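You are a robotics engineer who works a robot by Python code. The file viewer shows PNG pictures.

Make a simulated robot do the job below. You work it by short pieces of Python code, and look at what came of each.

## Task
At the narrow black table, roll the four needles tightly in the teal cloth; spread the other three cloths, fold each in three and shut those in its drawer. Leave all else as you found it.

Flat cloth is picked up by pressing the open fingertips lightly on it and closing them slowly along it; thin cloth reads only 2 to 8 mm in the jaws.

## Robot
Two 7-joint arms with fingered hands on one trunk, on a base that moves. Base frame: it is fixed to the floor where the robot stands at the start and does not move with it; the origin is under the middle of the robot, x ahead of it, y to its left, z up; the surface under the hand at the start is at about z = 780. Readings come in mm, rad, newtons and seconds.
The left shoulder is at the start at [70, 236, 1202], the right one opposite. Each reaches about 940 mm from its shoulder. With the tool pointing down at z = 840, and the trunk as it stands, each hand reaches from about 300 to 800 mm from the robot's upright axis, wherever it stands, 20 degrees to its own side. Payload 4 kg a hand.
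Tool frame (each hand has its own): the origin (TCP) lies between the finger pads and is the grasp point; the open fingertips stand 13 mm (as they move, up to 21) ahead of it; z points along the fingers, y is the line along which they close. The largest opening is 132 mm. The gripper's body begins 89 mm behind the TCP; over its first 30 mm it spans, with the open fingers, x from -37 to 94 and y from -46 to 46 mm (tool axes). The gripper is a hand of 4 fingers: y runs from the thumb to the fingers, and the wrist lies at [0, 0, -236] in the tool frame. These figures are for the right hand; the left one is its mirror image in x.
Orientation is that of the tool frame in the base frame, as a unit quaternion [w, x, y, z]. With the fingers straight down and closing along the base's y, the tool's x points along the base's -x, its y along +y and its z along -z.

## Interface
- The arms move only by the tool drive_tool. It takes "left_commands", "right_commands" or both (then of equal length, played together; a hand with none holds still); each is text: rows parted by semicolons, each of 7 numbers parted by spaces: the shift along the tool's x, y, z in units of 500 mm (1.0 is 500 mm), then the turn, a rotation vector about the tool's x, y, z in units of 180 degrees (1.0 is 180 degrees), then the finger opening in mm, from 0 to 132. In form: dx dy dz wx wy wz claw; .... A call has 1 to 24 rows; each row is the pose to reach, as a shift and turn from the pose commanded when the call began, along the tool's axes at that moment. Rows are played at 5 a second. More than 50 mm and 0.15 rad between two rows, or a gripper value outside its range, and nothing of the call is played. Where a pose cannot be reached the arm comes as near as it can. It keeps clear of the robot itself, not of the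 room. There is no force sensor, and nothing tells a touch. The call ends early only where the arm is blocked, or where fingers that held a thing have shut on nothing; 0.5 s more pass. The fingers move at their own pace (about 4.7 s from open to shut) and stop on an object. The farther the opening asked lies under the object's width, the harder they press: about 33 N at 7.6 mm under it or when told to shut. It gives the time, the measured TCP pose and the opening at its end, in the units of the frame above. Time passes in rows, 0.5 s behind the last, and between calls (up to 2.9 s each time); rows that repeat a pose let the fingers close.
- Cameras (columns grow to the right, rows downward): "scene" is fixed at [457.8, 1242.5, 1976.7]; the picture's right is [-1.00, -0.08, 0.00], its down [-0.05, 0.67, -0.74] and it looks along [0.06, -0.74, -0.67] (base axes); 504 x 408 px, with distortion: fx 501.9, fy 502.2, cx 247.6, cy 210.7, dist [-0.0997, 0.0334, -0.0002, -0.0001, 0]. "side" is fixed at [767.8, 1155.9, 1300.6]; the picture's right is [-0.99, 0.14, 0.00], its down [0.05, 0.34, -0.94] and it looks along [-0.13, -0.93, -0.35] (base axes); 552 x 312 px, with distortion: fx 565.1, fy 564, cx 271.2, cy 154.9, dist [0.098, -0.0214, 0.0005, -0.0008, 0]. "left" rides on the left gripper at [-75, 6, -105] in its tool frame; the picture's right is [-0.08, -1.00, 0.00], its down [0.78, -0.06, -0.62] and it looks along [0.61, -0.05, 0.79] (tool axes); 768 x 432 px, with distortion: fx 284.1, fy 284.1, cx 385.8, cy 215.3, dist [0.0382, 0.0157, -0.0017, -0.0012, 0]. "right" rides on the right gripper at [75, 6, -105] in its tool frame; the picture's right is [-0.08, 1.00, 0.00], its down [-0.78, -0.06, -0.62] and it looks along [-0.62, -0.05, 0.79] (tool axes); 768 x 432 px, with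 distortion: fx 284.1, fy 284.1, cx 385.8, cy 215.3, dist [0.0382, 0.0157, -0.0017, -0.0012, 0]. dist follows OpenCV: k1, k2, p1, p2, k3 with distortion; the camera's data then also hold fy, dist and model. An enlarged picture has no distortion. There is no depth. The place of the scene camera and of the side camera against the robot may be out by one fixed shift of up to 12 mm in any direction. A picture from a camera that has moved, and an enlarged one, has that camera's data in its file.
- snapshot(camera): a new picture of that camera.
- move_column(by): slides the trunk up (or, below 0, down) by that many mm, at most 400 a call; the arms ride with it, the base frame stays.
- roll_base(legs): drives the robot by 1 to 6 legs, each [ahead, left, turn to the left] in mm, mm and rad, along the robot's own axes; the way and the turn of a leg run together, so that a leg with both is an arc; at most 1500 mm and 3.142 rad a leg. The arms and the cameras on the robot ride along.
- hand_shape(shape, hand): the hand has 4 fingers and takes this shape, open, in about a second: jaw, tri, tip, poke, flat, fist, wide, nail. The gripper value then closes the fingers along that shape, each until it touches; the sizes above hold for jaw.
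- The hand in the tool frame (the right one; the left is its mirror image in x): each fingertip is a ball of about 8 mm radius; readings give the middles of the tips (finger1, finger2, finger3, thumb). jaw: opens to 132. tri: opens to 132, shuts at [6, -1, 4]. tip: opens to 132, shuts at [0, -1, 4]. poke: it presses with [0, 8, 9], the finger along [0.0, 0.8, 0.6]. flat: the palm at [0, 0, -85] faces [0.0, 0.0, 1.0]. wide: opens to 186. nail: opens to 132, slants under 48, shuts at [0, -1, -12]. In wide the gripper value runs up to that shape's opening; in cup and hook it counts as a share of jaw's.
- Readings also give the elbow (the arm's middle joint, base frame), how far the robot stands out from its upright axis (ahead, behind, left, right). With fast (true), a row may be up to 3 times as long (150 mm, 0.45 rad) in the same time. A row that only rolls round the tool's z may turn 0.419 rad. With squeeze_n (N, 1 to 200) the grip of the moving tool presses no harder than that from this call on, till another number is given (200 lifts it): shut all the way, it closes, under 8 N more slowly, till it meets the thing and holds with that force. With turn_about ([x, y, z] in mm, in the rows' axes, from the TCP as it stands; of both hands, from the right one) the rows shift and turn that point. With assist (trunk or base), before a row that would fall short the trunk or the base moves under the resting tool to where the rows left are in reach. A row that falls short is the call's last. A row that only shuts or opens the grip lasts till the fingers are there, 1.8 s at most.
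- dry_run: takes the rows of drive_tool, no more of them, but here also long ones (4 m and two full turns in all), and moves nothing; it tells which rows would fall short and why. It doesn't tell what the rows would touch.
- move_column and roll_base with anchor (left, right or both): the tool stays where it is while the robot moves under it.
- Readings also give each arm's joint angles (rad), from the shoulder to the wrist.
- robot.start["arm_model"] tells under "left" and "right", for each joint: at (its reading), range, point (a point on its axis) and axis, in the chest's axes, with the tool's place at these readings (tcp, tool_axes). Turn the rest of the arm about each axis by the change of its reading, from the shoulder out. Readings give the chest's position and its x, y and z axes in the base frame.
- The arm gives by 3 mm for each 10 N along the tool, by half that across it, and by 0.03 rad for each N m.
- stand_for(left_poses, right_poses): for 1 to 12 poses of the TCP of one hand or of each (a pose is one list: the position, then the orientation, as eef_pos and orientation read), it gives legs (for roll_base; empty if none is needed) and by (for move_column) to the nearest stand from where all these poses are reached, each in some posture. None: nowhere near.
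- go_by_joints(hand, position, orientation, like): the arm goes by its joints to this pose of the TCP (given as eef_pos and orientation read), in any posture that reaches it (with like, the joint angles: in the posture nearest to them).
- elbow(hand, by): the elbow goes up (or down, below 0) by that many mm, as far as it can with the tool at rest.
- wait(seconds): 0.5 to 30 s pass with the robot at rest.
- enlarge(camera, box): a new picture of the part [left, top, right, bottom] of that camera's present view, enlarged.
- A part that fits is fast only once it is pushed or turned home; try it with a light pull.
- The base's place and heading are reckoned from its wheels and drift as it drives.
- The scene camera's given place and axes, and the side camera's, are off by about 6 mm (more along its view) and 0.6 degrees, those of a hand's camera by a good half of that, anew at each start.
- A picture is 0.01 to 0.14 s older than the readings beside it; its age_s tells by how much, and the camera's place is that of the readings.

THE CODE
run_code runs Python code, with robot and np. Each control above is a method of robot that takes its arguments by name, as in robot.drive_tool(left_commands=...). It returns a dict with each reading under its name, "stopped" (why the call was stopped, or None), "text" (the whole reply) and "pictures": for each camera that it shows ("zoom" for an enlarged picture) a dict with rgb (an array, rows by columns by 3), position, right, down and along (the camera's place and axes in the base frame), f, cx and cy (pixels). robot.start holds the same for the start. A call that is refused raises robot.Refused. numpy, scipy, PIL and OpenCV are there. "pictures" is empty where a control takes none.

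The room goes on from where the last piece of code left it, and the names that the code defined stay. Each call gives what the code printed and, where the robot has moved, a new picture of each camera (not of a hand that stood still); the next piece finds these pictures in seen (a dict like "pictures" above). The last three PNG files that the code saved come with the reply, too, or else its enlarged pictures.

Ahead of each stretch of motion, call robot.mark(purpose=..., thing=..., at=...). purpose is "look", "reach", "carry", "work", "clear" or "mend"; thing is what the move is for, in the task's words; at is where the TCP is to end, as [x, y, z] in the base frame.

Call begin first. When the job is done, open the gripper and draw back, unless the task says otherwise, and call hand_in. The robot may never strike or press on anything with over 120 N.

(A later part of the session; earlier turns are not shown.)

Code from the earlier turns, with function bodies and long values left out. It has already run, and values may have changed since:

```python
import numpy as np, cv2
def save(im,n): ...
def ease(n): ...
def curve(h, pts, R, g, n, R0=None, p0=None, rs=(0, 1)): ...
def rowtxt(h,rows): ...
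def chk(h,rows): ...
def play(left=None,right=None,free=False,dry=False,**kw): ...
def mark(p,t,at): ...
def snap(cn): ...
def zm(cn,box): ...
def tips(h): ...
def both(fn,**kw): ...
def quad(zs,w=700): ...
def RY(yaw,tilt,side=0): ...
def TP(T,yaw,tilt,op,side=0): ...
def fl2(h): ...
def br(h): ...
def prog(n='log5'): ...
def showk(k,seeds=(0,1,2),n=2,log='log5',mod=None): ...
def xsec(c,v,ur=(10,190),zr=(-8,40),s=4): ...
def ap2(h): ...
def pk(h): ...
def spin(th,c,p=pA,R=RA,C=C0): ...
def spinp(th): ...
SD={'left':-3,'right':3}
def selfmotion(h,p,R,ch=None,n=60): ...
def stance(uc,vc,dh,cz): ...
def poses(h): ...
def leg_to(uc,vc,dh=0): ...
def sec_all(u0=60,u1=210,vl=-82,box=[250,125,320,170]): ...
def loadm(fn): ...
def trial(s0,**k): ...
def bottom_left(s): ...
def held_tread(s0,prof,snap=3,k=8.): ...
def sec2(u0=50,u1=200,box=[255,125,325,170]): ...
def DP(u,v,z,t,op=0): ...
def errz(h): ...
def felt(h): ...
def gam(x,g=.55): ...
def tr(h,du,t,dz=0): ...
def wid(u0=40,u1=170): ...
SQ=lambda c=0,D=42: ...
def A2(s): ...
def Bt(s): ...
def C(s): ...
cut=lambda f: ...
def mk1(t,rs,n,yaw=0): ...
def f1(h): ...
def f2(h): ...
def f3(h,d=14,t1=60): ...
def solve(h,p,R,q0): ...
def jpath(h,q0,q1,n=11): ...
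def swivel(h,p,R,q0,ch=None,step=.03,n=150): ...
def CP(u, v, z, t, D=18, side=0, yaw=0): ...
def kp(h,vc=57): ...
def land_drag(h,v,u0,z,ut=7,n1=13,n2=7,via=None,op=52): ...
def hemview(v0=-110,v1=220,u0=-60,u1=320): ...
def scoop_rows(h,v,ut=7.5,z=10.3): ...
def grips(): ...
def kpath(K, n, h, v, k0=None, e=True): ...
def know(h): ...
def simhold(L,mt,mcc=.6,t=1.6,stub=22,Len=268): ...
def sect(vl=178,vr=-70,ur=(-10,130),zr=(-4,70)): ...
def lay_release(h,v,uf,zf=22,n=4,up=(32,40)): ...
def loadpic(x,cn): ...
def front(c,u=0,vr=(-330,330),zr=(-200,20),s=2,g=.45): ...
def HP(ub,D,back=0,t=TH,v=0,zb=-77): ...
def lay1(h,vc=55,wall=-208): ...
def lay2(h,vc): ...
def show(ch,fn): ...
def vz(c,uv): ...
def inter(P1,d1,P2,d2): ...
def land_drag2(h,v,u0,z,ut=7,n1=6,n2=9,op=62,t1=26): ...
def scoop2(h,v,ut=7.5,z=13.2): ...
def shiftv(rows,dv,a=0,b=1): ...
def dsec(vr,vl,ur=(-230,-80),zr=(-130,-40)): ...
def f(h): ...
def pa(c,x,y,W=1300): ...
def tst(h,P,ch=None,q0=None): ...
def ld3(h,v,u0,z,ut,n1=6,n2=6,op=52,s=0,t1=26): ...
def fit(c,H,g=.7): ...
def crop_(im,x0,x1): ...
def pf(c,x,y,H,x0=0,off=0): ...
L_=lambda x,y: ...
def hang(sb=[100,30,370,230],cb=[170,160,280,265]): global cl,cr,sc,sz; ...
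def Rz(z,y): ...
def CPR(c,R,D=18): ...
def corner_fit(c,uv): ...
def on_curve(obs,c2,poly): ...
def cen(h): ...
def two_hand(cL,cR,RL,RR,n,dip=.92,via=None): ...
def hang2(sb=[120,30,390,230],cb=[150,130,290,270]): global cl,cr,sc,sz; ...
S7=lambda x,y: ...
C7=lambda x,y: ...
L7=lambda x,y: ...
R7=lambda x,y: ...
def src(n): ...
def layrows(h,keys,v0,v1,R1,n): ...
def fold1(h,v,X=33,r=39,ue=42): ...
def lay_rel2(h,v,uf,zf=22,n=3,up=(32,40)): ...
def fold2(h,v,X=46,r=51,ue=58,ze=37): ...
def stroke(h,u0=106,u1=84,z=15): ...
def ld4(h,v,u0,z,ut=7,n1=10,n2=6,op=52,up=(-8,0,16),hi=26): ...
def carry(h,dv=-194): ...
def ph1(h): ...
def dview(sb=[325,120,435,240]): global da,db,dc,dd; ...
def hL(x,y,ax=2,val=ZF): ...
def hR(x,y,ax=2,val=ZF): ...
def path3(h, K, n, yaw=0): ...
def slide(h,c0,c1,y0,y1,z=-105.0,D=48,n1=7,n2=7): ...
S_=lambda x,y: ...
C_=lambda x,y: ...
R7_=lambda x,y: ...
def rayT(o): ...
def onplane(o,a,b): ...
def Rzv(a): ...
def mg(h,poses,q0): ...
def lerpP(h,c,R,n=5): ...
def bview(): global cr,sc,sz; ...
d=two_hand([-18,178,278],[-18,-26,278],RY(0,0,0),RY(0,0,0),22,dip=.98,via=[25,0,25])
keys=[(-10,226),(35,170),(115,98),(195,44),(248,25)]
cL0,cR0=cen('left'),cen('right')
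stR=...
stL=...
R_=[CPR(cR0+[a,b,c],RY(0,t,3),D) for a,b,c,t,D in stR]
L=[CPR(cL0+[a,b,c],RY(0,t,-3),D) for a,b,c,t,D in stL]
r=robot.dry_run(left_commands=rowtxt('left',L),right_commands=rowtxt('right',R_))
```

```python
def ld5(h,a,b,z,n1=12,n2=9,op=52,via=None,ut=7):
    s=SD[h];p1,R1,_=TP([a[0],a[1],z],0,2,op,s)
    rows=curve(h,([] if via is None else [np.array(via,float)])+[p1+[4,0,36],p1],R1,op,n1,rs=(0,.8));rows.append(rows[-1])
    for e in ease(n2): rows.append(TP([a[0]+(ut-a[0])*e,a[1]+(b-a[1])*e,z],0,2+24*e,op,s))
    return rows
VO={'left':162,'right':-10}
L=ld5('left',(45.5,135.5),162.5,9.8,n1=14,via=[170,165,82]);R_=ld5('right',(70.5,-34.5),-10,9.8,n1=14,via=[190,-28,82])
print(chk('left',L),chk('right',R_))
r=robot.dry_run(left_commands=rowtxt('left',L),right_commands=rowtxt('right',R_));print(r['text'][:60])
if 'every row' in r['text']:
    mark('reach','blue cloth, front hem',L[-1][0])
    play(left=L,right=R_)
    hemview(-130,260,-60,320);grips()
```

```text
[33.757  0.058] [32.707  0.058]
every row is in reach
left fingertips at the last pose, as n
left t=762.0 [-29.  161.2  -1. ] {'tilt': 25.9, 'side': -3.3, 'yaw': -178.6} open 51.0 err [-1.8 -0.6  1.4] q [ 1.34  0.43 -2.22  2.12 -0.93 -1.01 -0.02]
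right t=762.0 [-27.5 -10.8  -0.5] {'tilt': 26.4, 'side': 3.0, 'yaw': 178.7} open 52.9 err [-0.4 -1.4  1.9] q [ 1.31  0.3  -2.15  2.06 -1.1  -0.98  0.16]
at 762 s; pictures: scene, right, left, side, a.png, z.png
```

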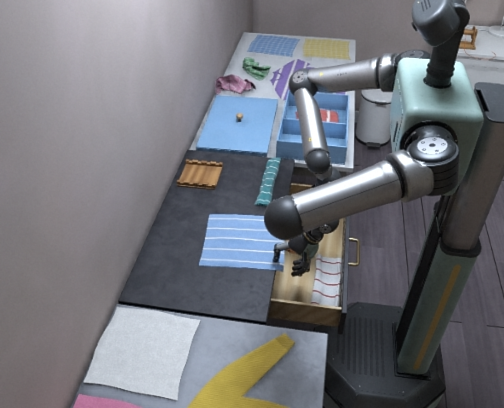

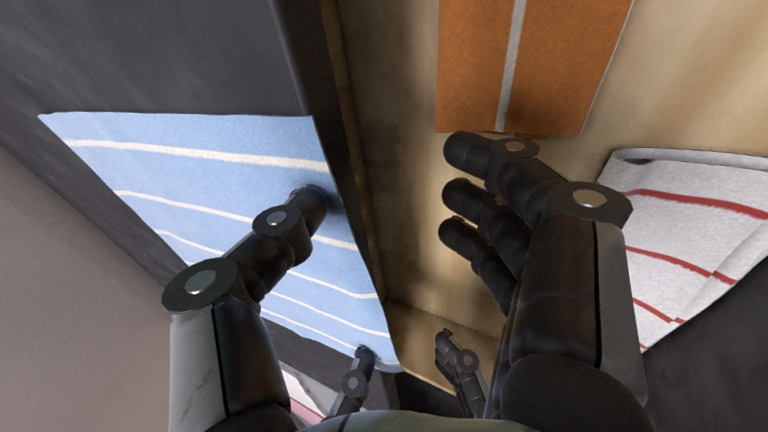

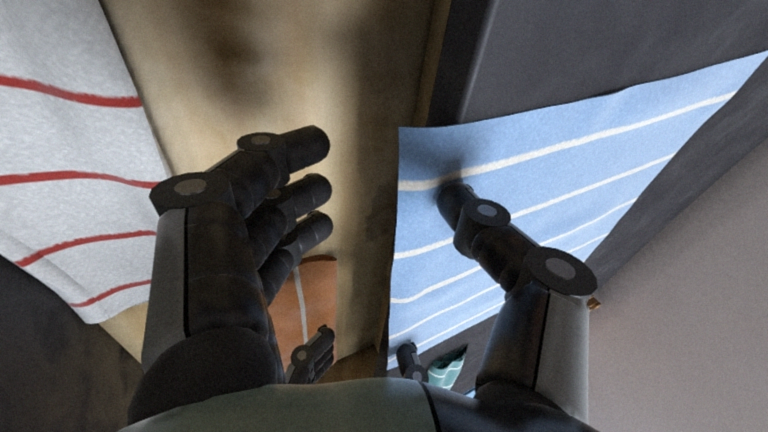

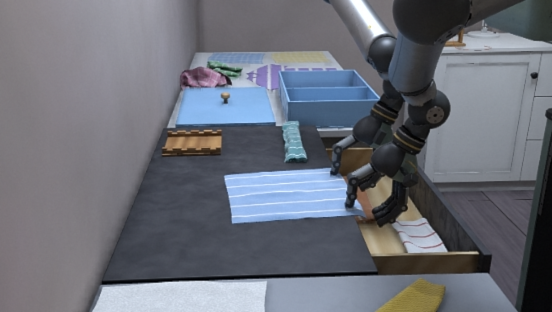

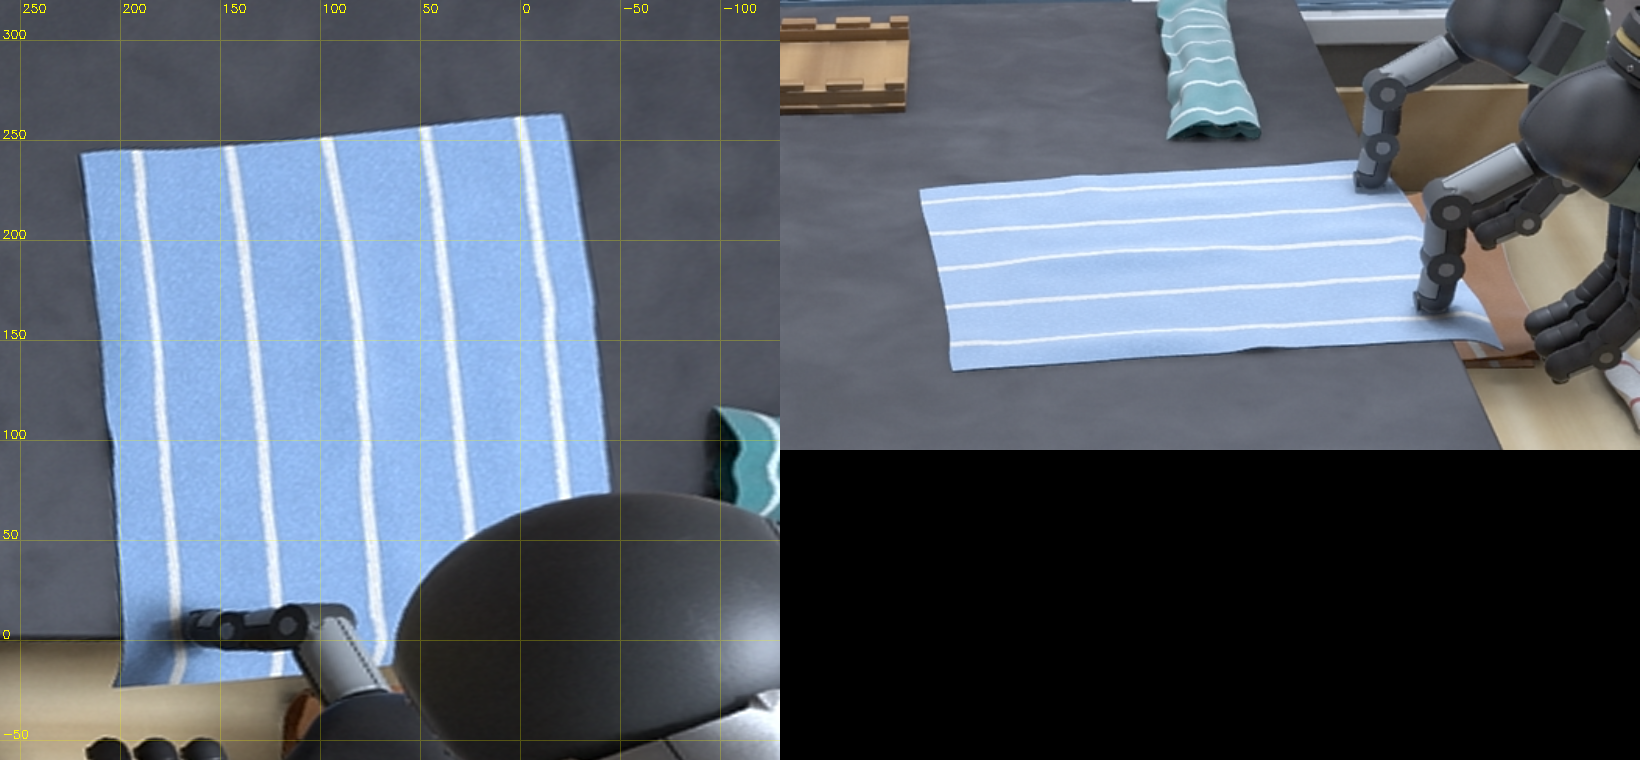

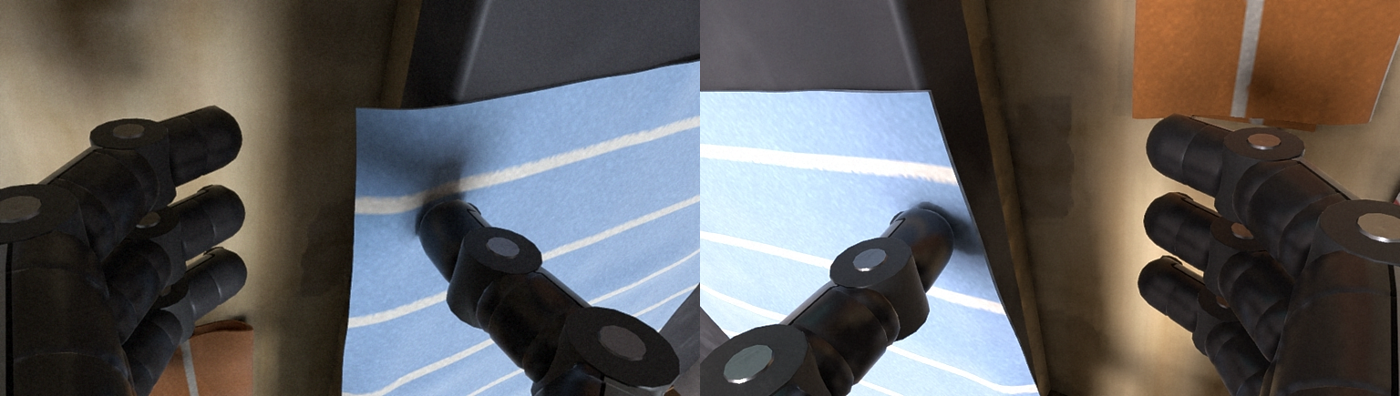

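```python
R_=[TP([u,-12,z],0,t,52,3) for u,z,t in((10,16,25),(18,19,22),(24,15,19),(25,9.0,18),(25,9.0,18),(23,9.0,19),(18,9.0,21),(12,9.0,24),(8,9.0,25.5),(7,9.0,26))]
print(chk('right',R_))
mark('mend','blue cloth, front hem',R_[-1][0])
play(right=R_);VO['right']=-12
hemview(-130,260,-60,320);grips()
```

```text
[8.86  0.052]
right t=764.4 [-26.8 -12.6  -1.2] {'tilt': 26.3, 'side': 3.0, 'yaw': 178.5} open 53.2 err [ 0.3 -1.3  2. ] q [ 1.31  0.3  -2.15  2.06 -1.09 -0.98  0.14]
at 765 s; pictures: scene, side, a.png, z.png
```

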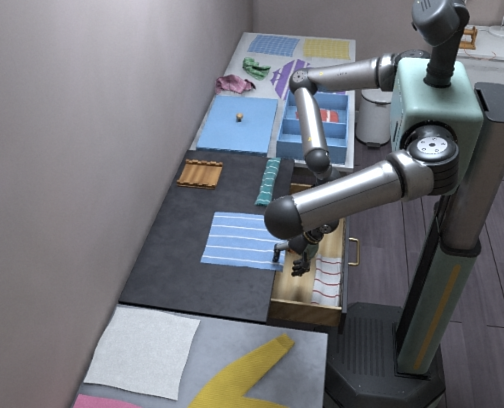

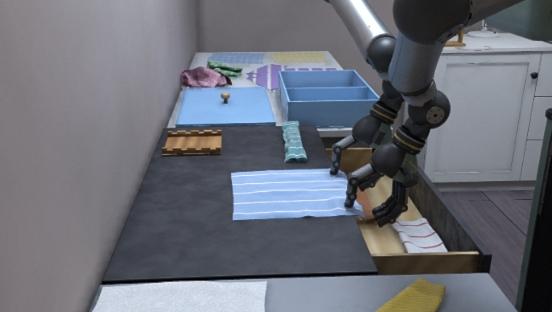

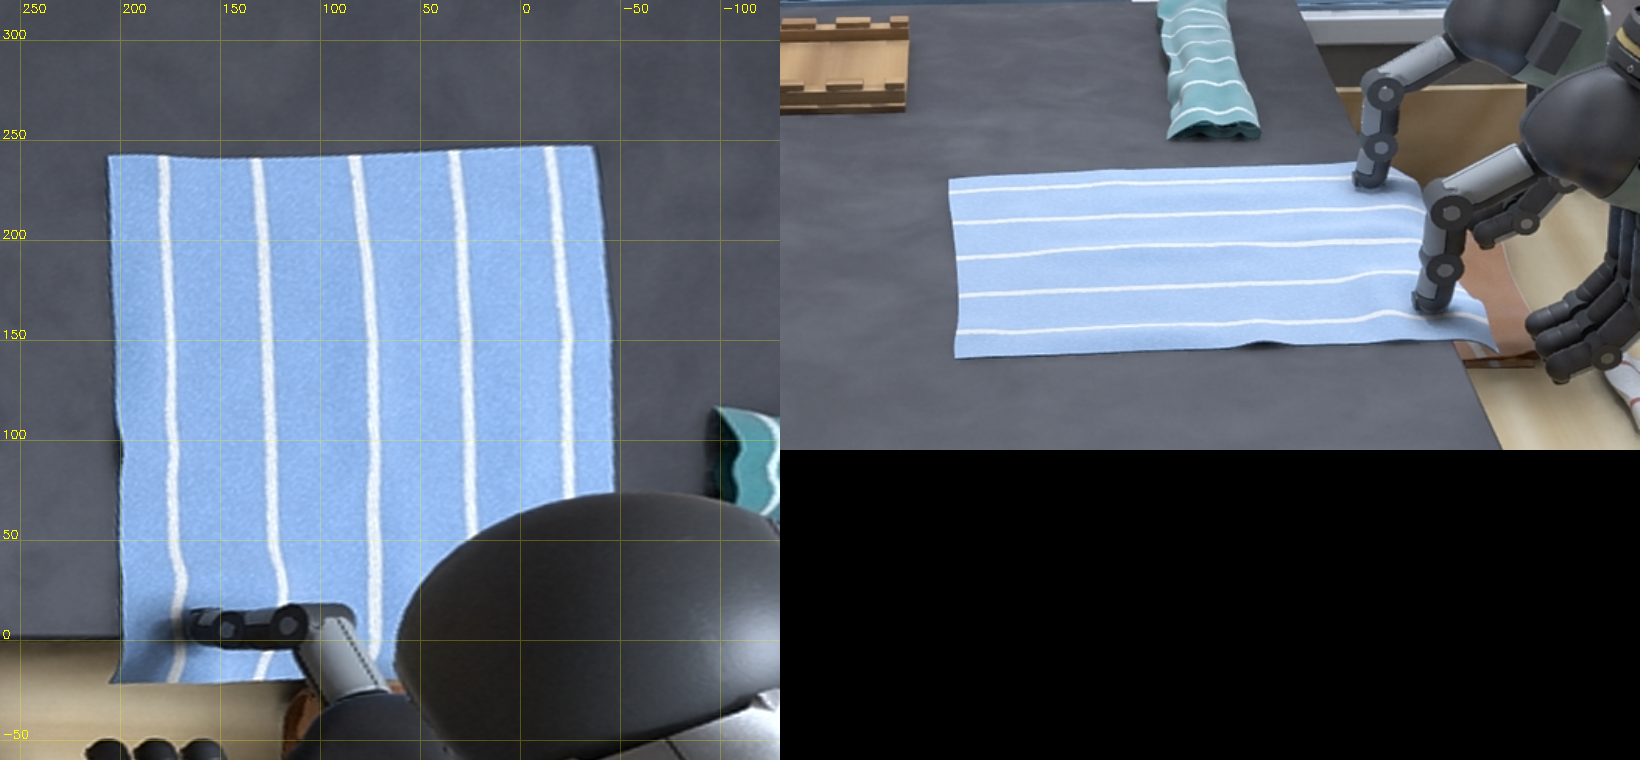

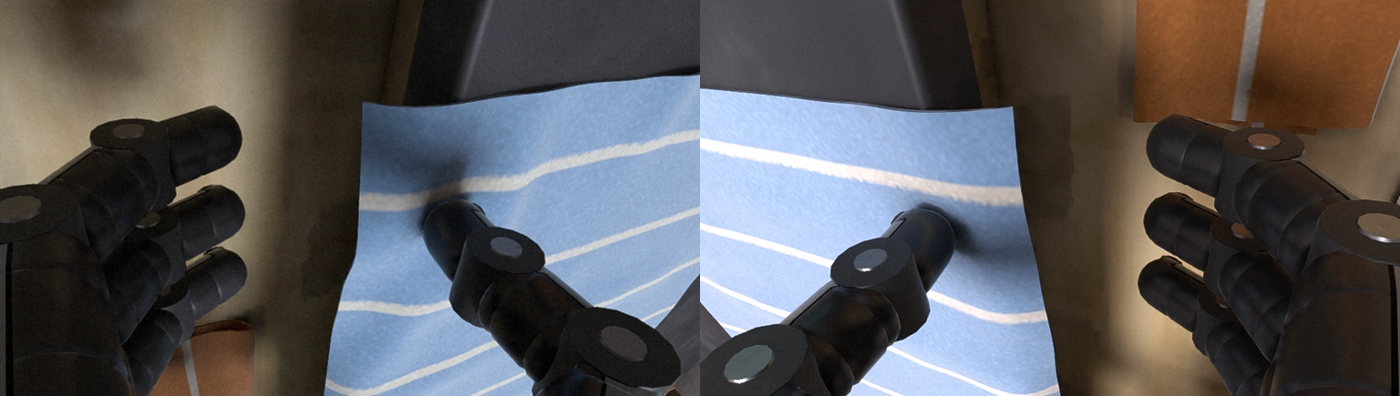

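```python
ZS={'left':10.3,'right':9.8}
mark('reach','blue cloth, front hem',[7,162,10])
both(lambda h:scoop_rows(h,VO[h],ut=7.2,z=ZS[h]),squeeze_n=10)
grips()
```

```text
left t=768.0 [ -8.5 161.2  12.3] {'tilt': 19.8, 'side': -3.4, 'yaw': -179.0} open 0.0 err [-4.9 -0.9  1.7] q [ 1.4   0.48 -2.14  2.08 -0.96 -0.78 -0.08]
right t=768.0 [ -5.2 -13.5  12.2] {'tilt': 20.2, 'side': 3.1, 'yaw': 178.7} open 0.0 err [-1.6 -1.5  2.1] q [ 1.3   0.4  -2.    2.02 -1.12 -0.8  -0.02]
at 768 s; pictures: scene, right, left, side, z.png
```

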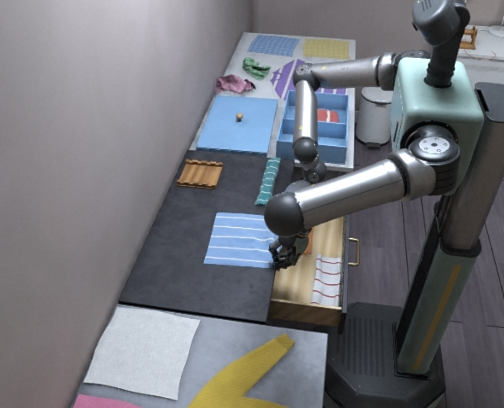

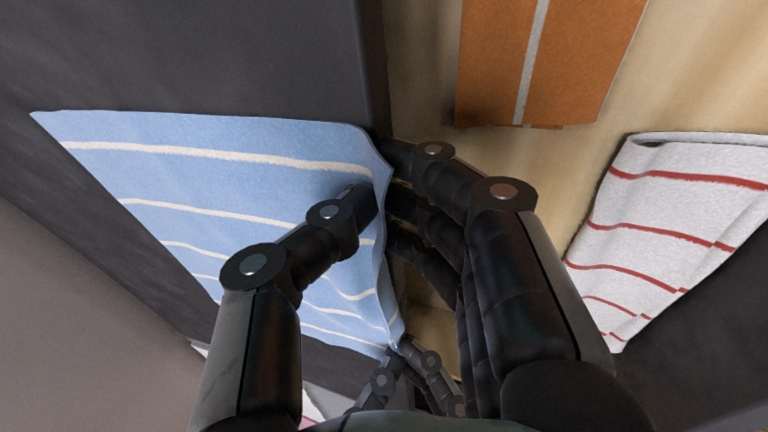

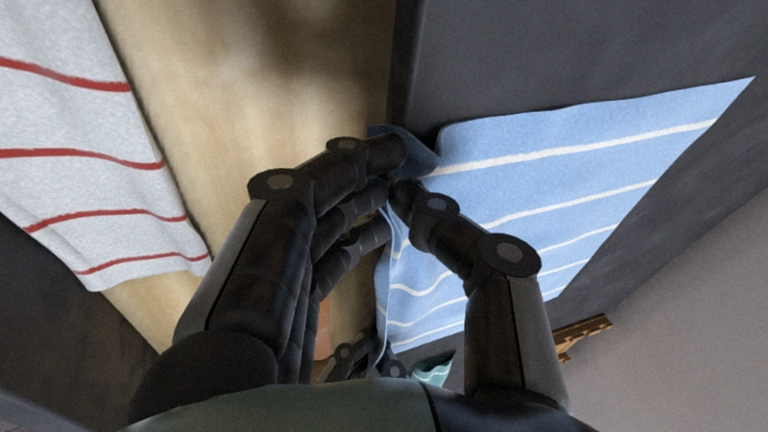

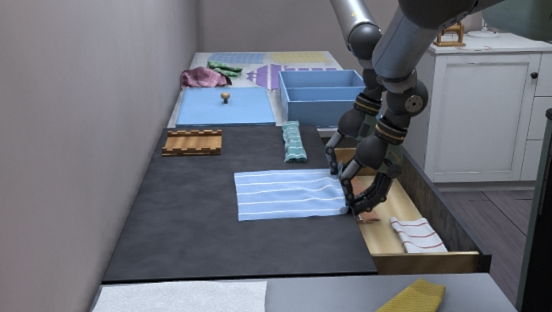

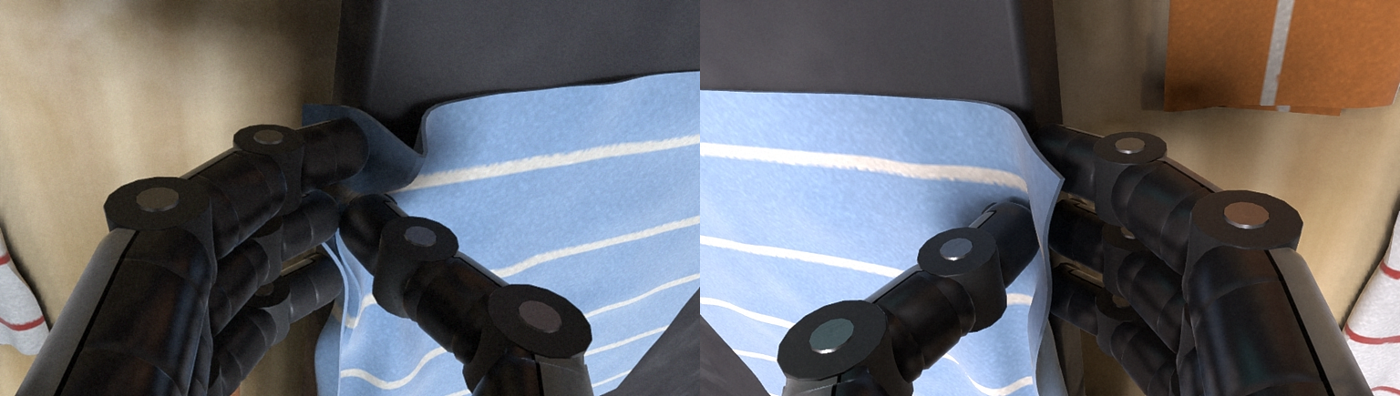

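```python
a=zm('left',[330,100,470,260]);b=zm('side',[325,190,385,230]);c=zm('scene',[255,240,305,280]);d_=zm('right',[350,290,450,390])
save(quad([a,b,c,d_],800),'a.png');print(tips('left'));hemview(-130,260,-60,320);save(quad([a,b,c,d_],800),'b.png')
```

```text
[[ -6.818 184.75    6.5  ]
 [-12.261 160.858   3.61 ]
 [ -9.315 138.019   7.193]
 [  3.882 160.826  12.515]]
at 768 s; pictures: a.png, b.png
```

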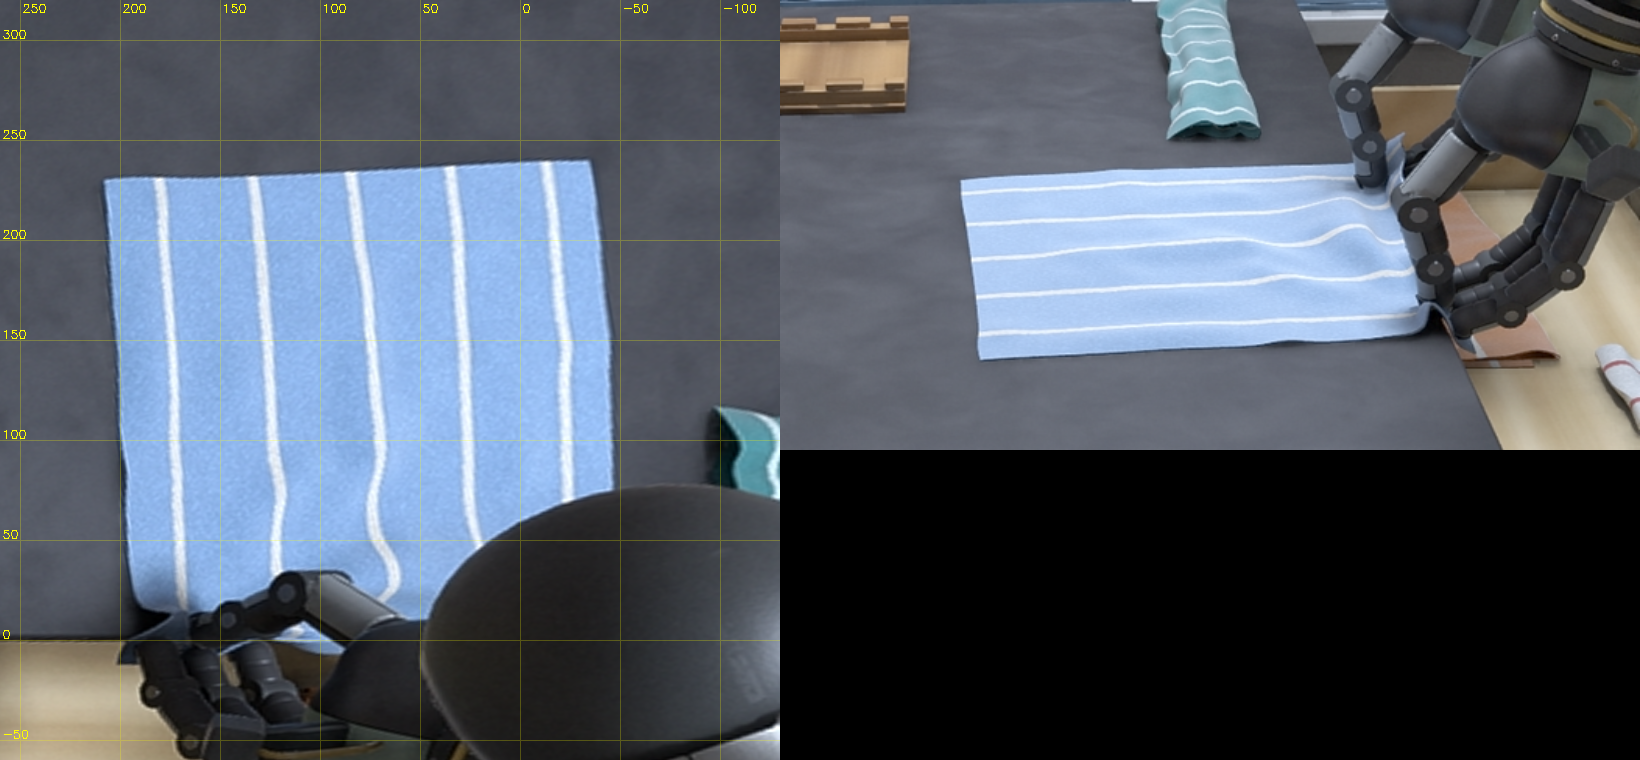

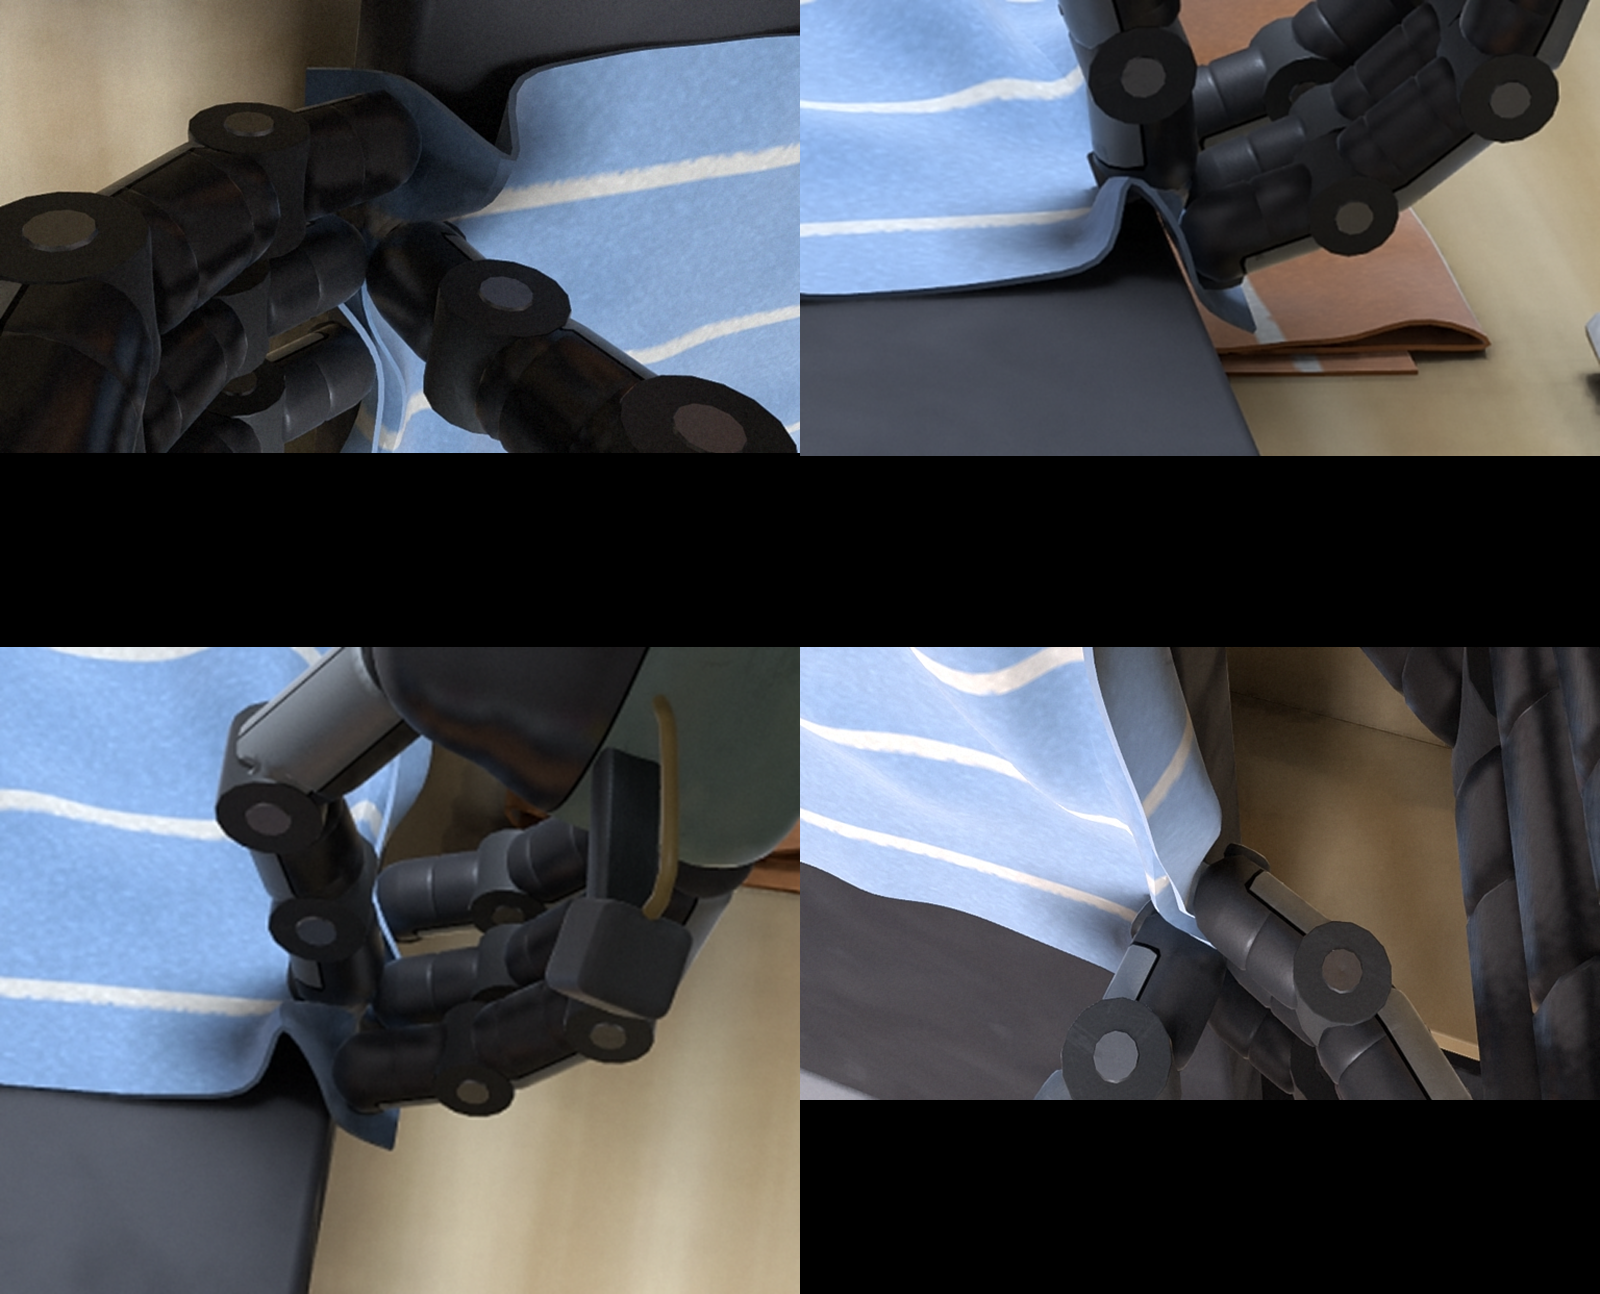

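```python
st=[(6,10.3,22,28),(6,10.3,23,33),(6,10,24,39),(6,9.6,24,44),(8,9.4,23,50),(12,9.4,22,55),(17,9.4,21,60),(20,9.4,20,65),(20,16,20,70),(13,19,23,70),(7.5,15,25,70),(7.5,10,26,70)]
L=[TP([u,162,z],0,t,D-18,-3) for u,z,t,D in st];print(chk('left',L))
mark('mend','blue cloth, front hem',L[-1][0])
play(left=L)
cl=zm('left',[300,80,560,280]);hemview(-130,260,-60,320);save(np.hstack([xsec(cl,201,(-60,60),(-40,30),7),fit(zm('side',[325,185,390,230]),490)]),'x.png');grips()
```

```text
[7.298 0.052]
left t=771.5 [-27.3 160.3  -0.9] {'tilt': 26.1, 'side': -3.3, 'yaw': -178.6} open 51.6 err [-0.7 -1.1  1.3] q [ 1.33  0.44 -2.2   2.12 -0.93 -1.01 -0.03]
at 772 s; pictures: scene, left, side, a.png, x.png, z.png
```

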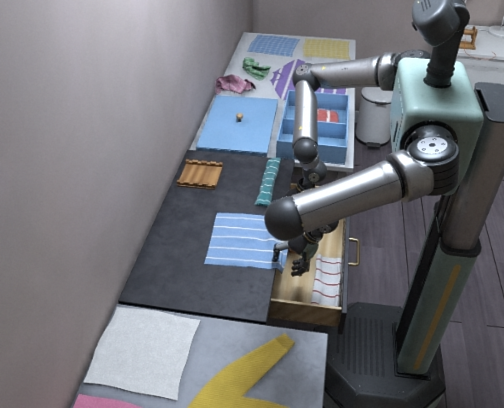

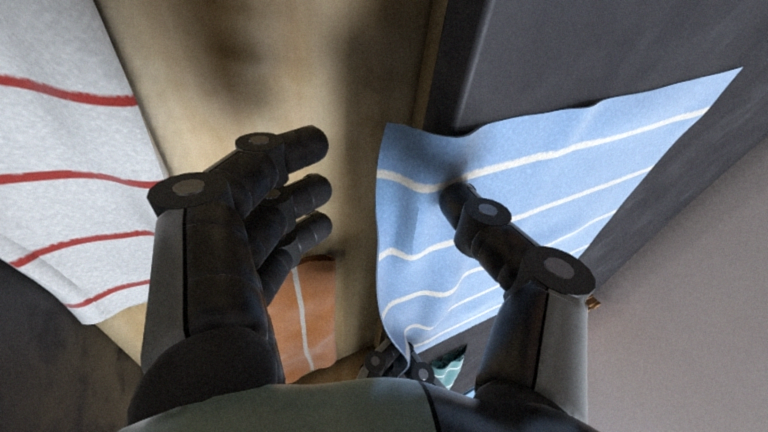

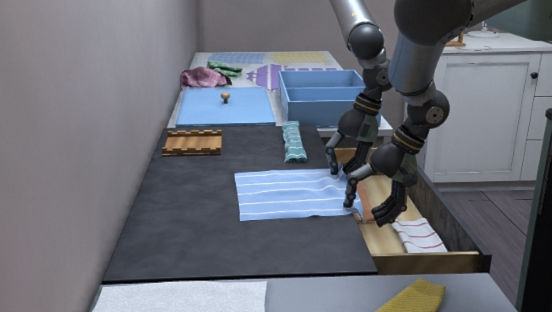

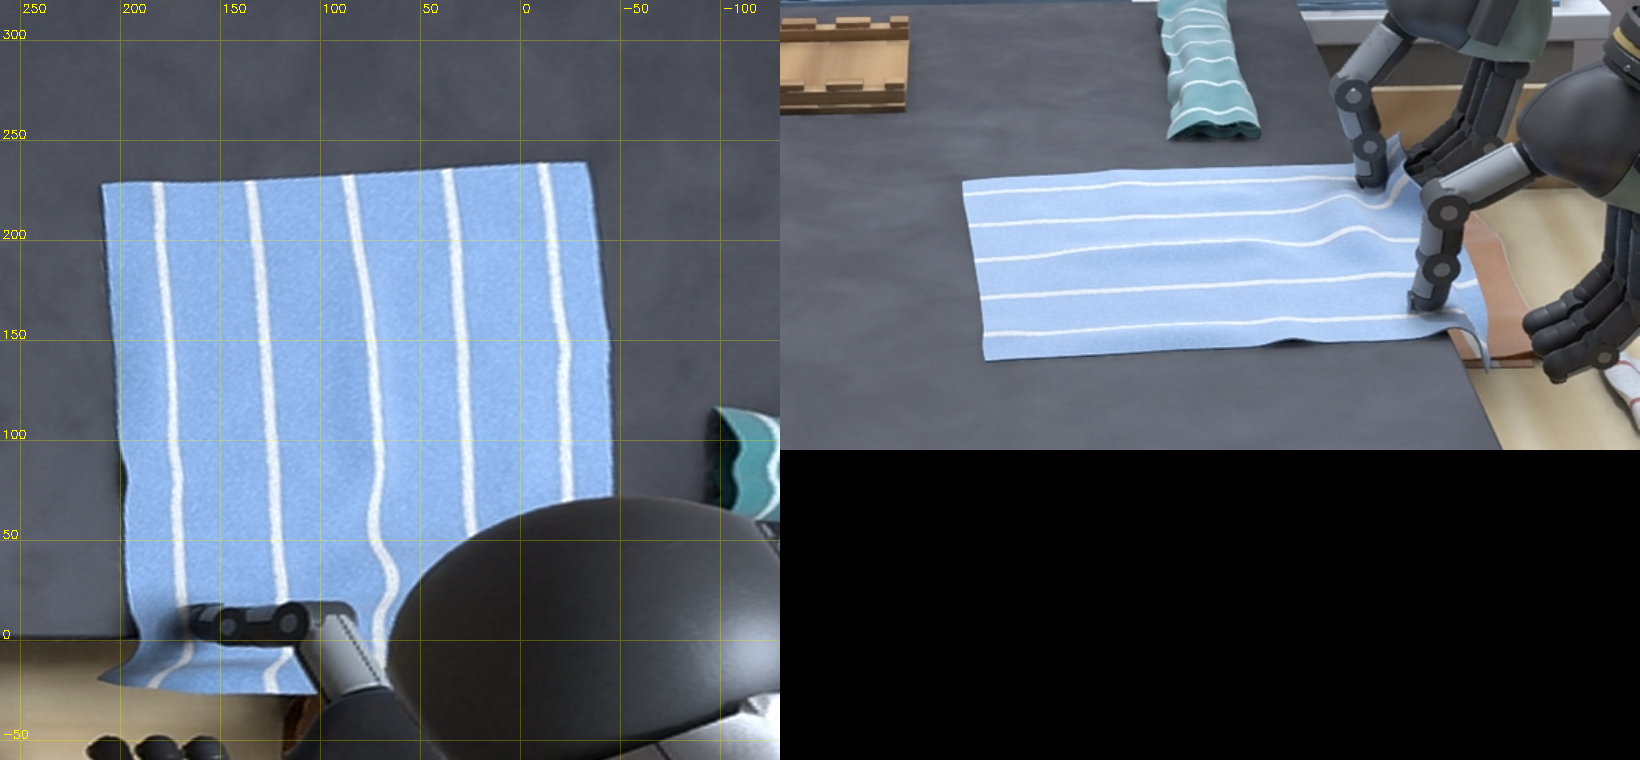

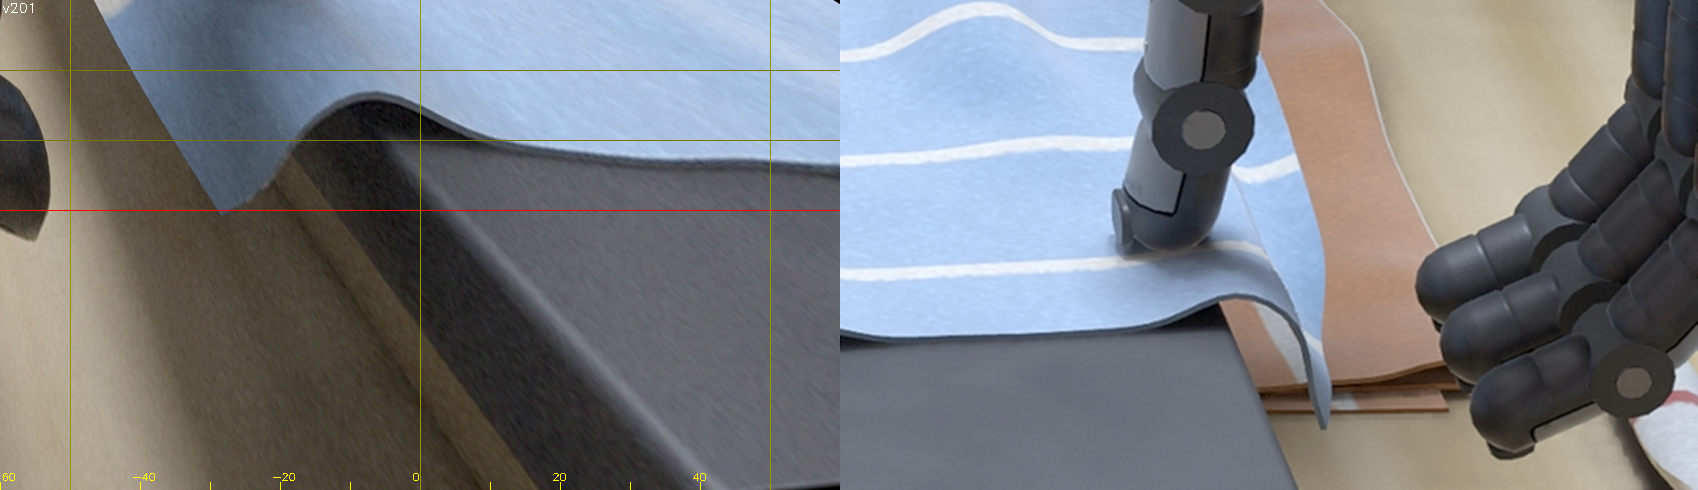

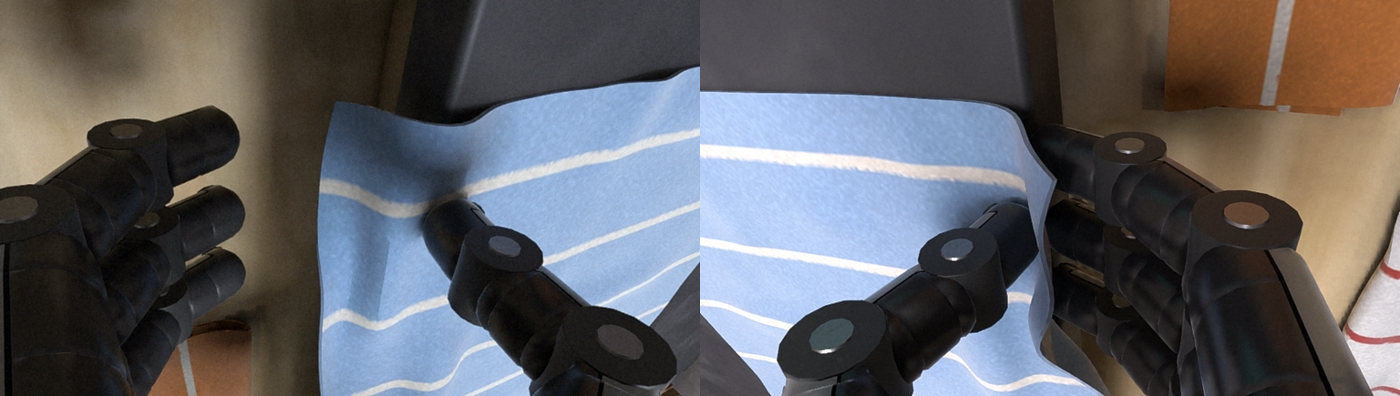

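```python
SC3=[(70,33),(69,41),(66,48),(61,55),(55,60),(49.5,63),(44,63.5),(39,62),(34,58.5),(30,54),(26.5,48),(23.5,41),(21,33),(19,26),(18,21),(18,20),(18,20)]
L=[TP([7.5,162,10.3],0,t,D-18,-3) for D,t in SC3];print(chk('left',L))
r=robot.dry_run(left_commands=rowtxt('left',L));print(r['text'][:100])
if 'every row' in r['text']:
    mark('mend','blue cloth, front hem',[7,162,10])
    play(left=L,squeeze_n=10)
    a=zm('left',[330,100,470,260]);b=zm('side',[325,190,385,230]);c=zm('scene',[255,240,305,280]);d_=zm('right',[350,290,450,390])
    save(quad([a,b,c,d_],800),'b.png');hemview(-130,260,-60,320)
```

```text
[4.988 0.14 ]
every row is in reach
left fingertips at the last pose, as now bent (base frame): [[426.0, 168.0, 79
left t=775.4 [ -4.5 160.2  12.4] {'tilt': 20.1, 'side': -3.1, 'yaw': -178.8} open 0.0 err [-1.2 -1.8  1.8] q [ 1.39  0.48 -2.12  2.08 -0.98 -0.79 -0.08]
at 775 s; pictures: scene, left, side, b.png, a.png
```

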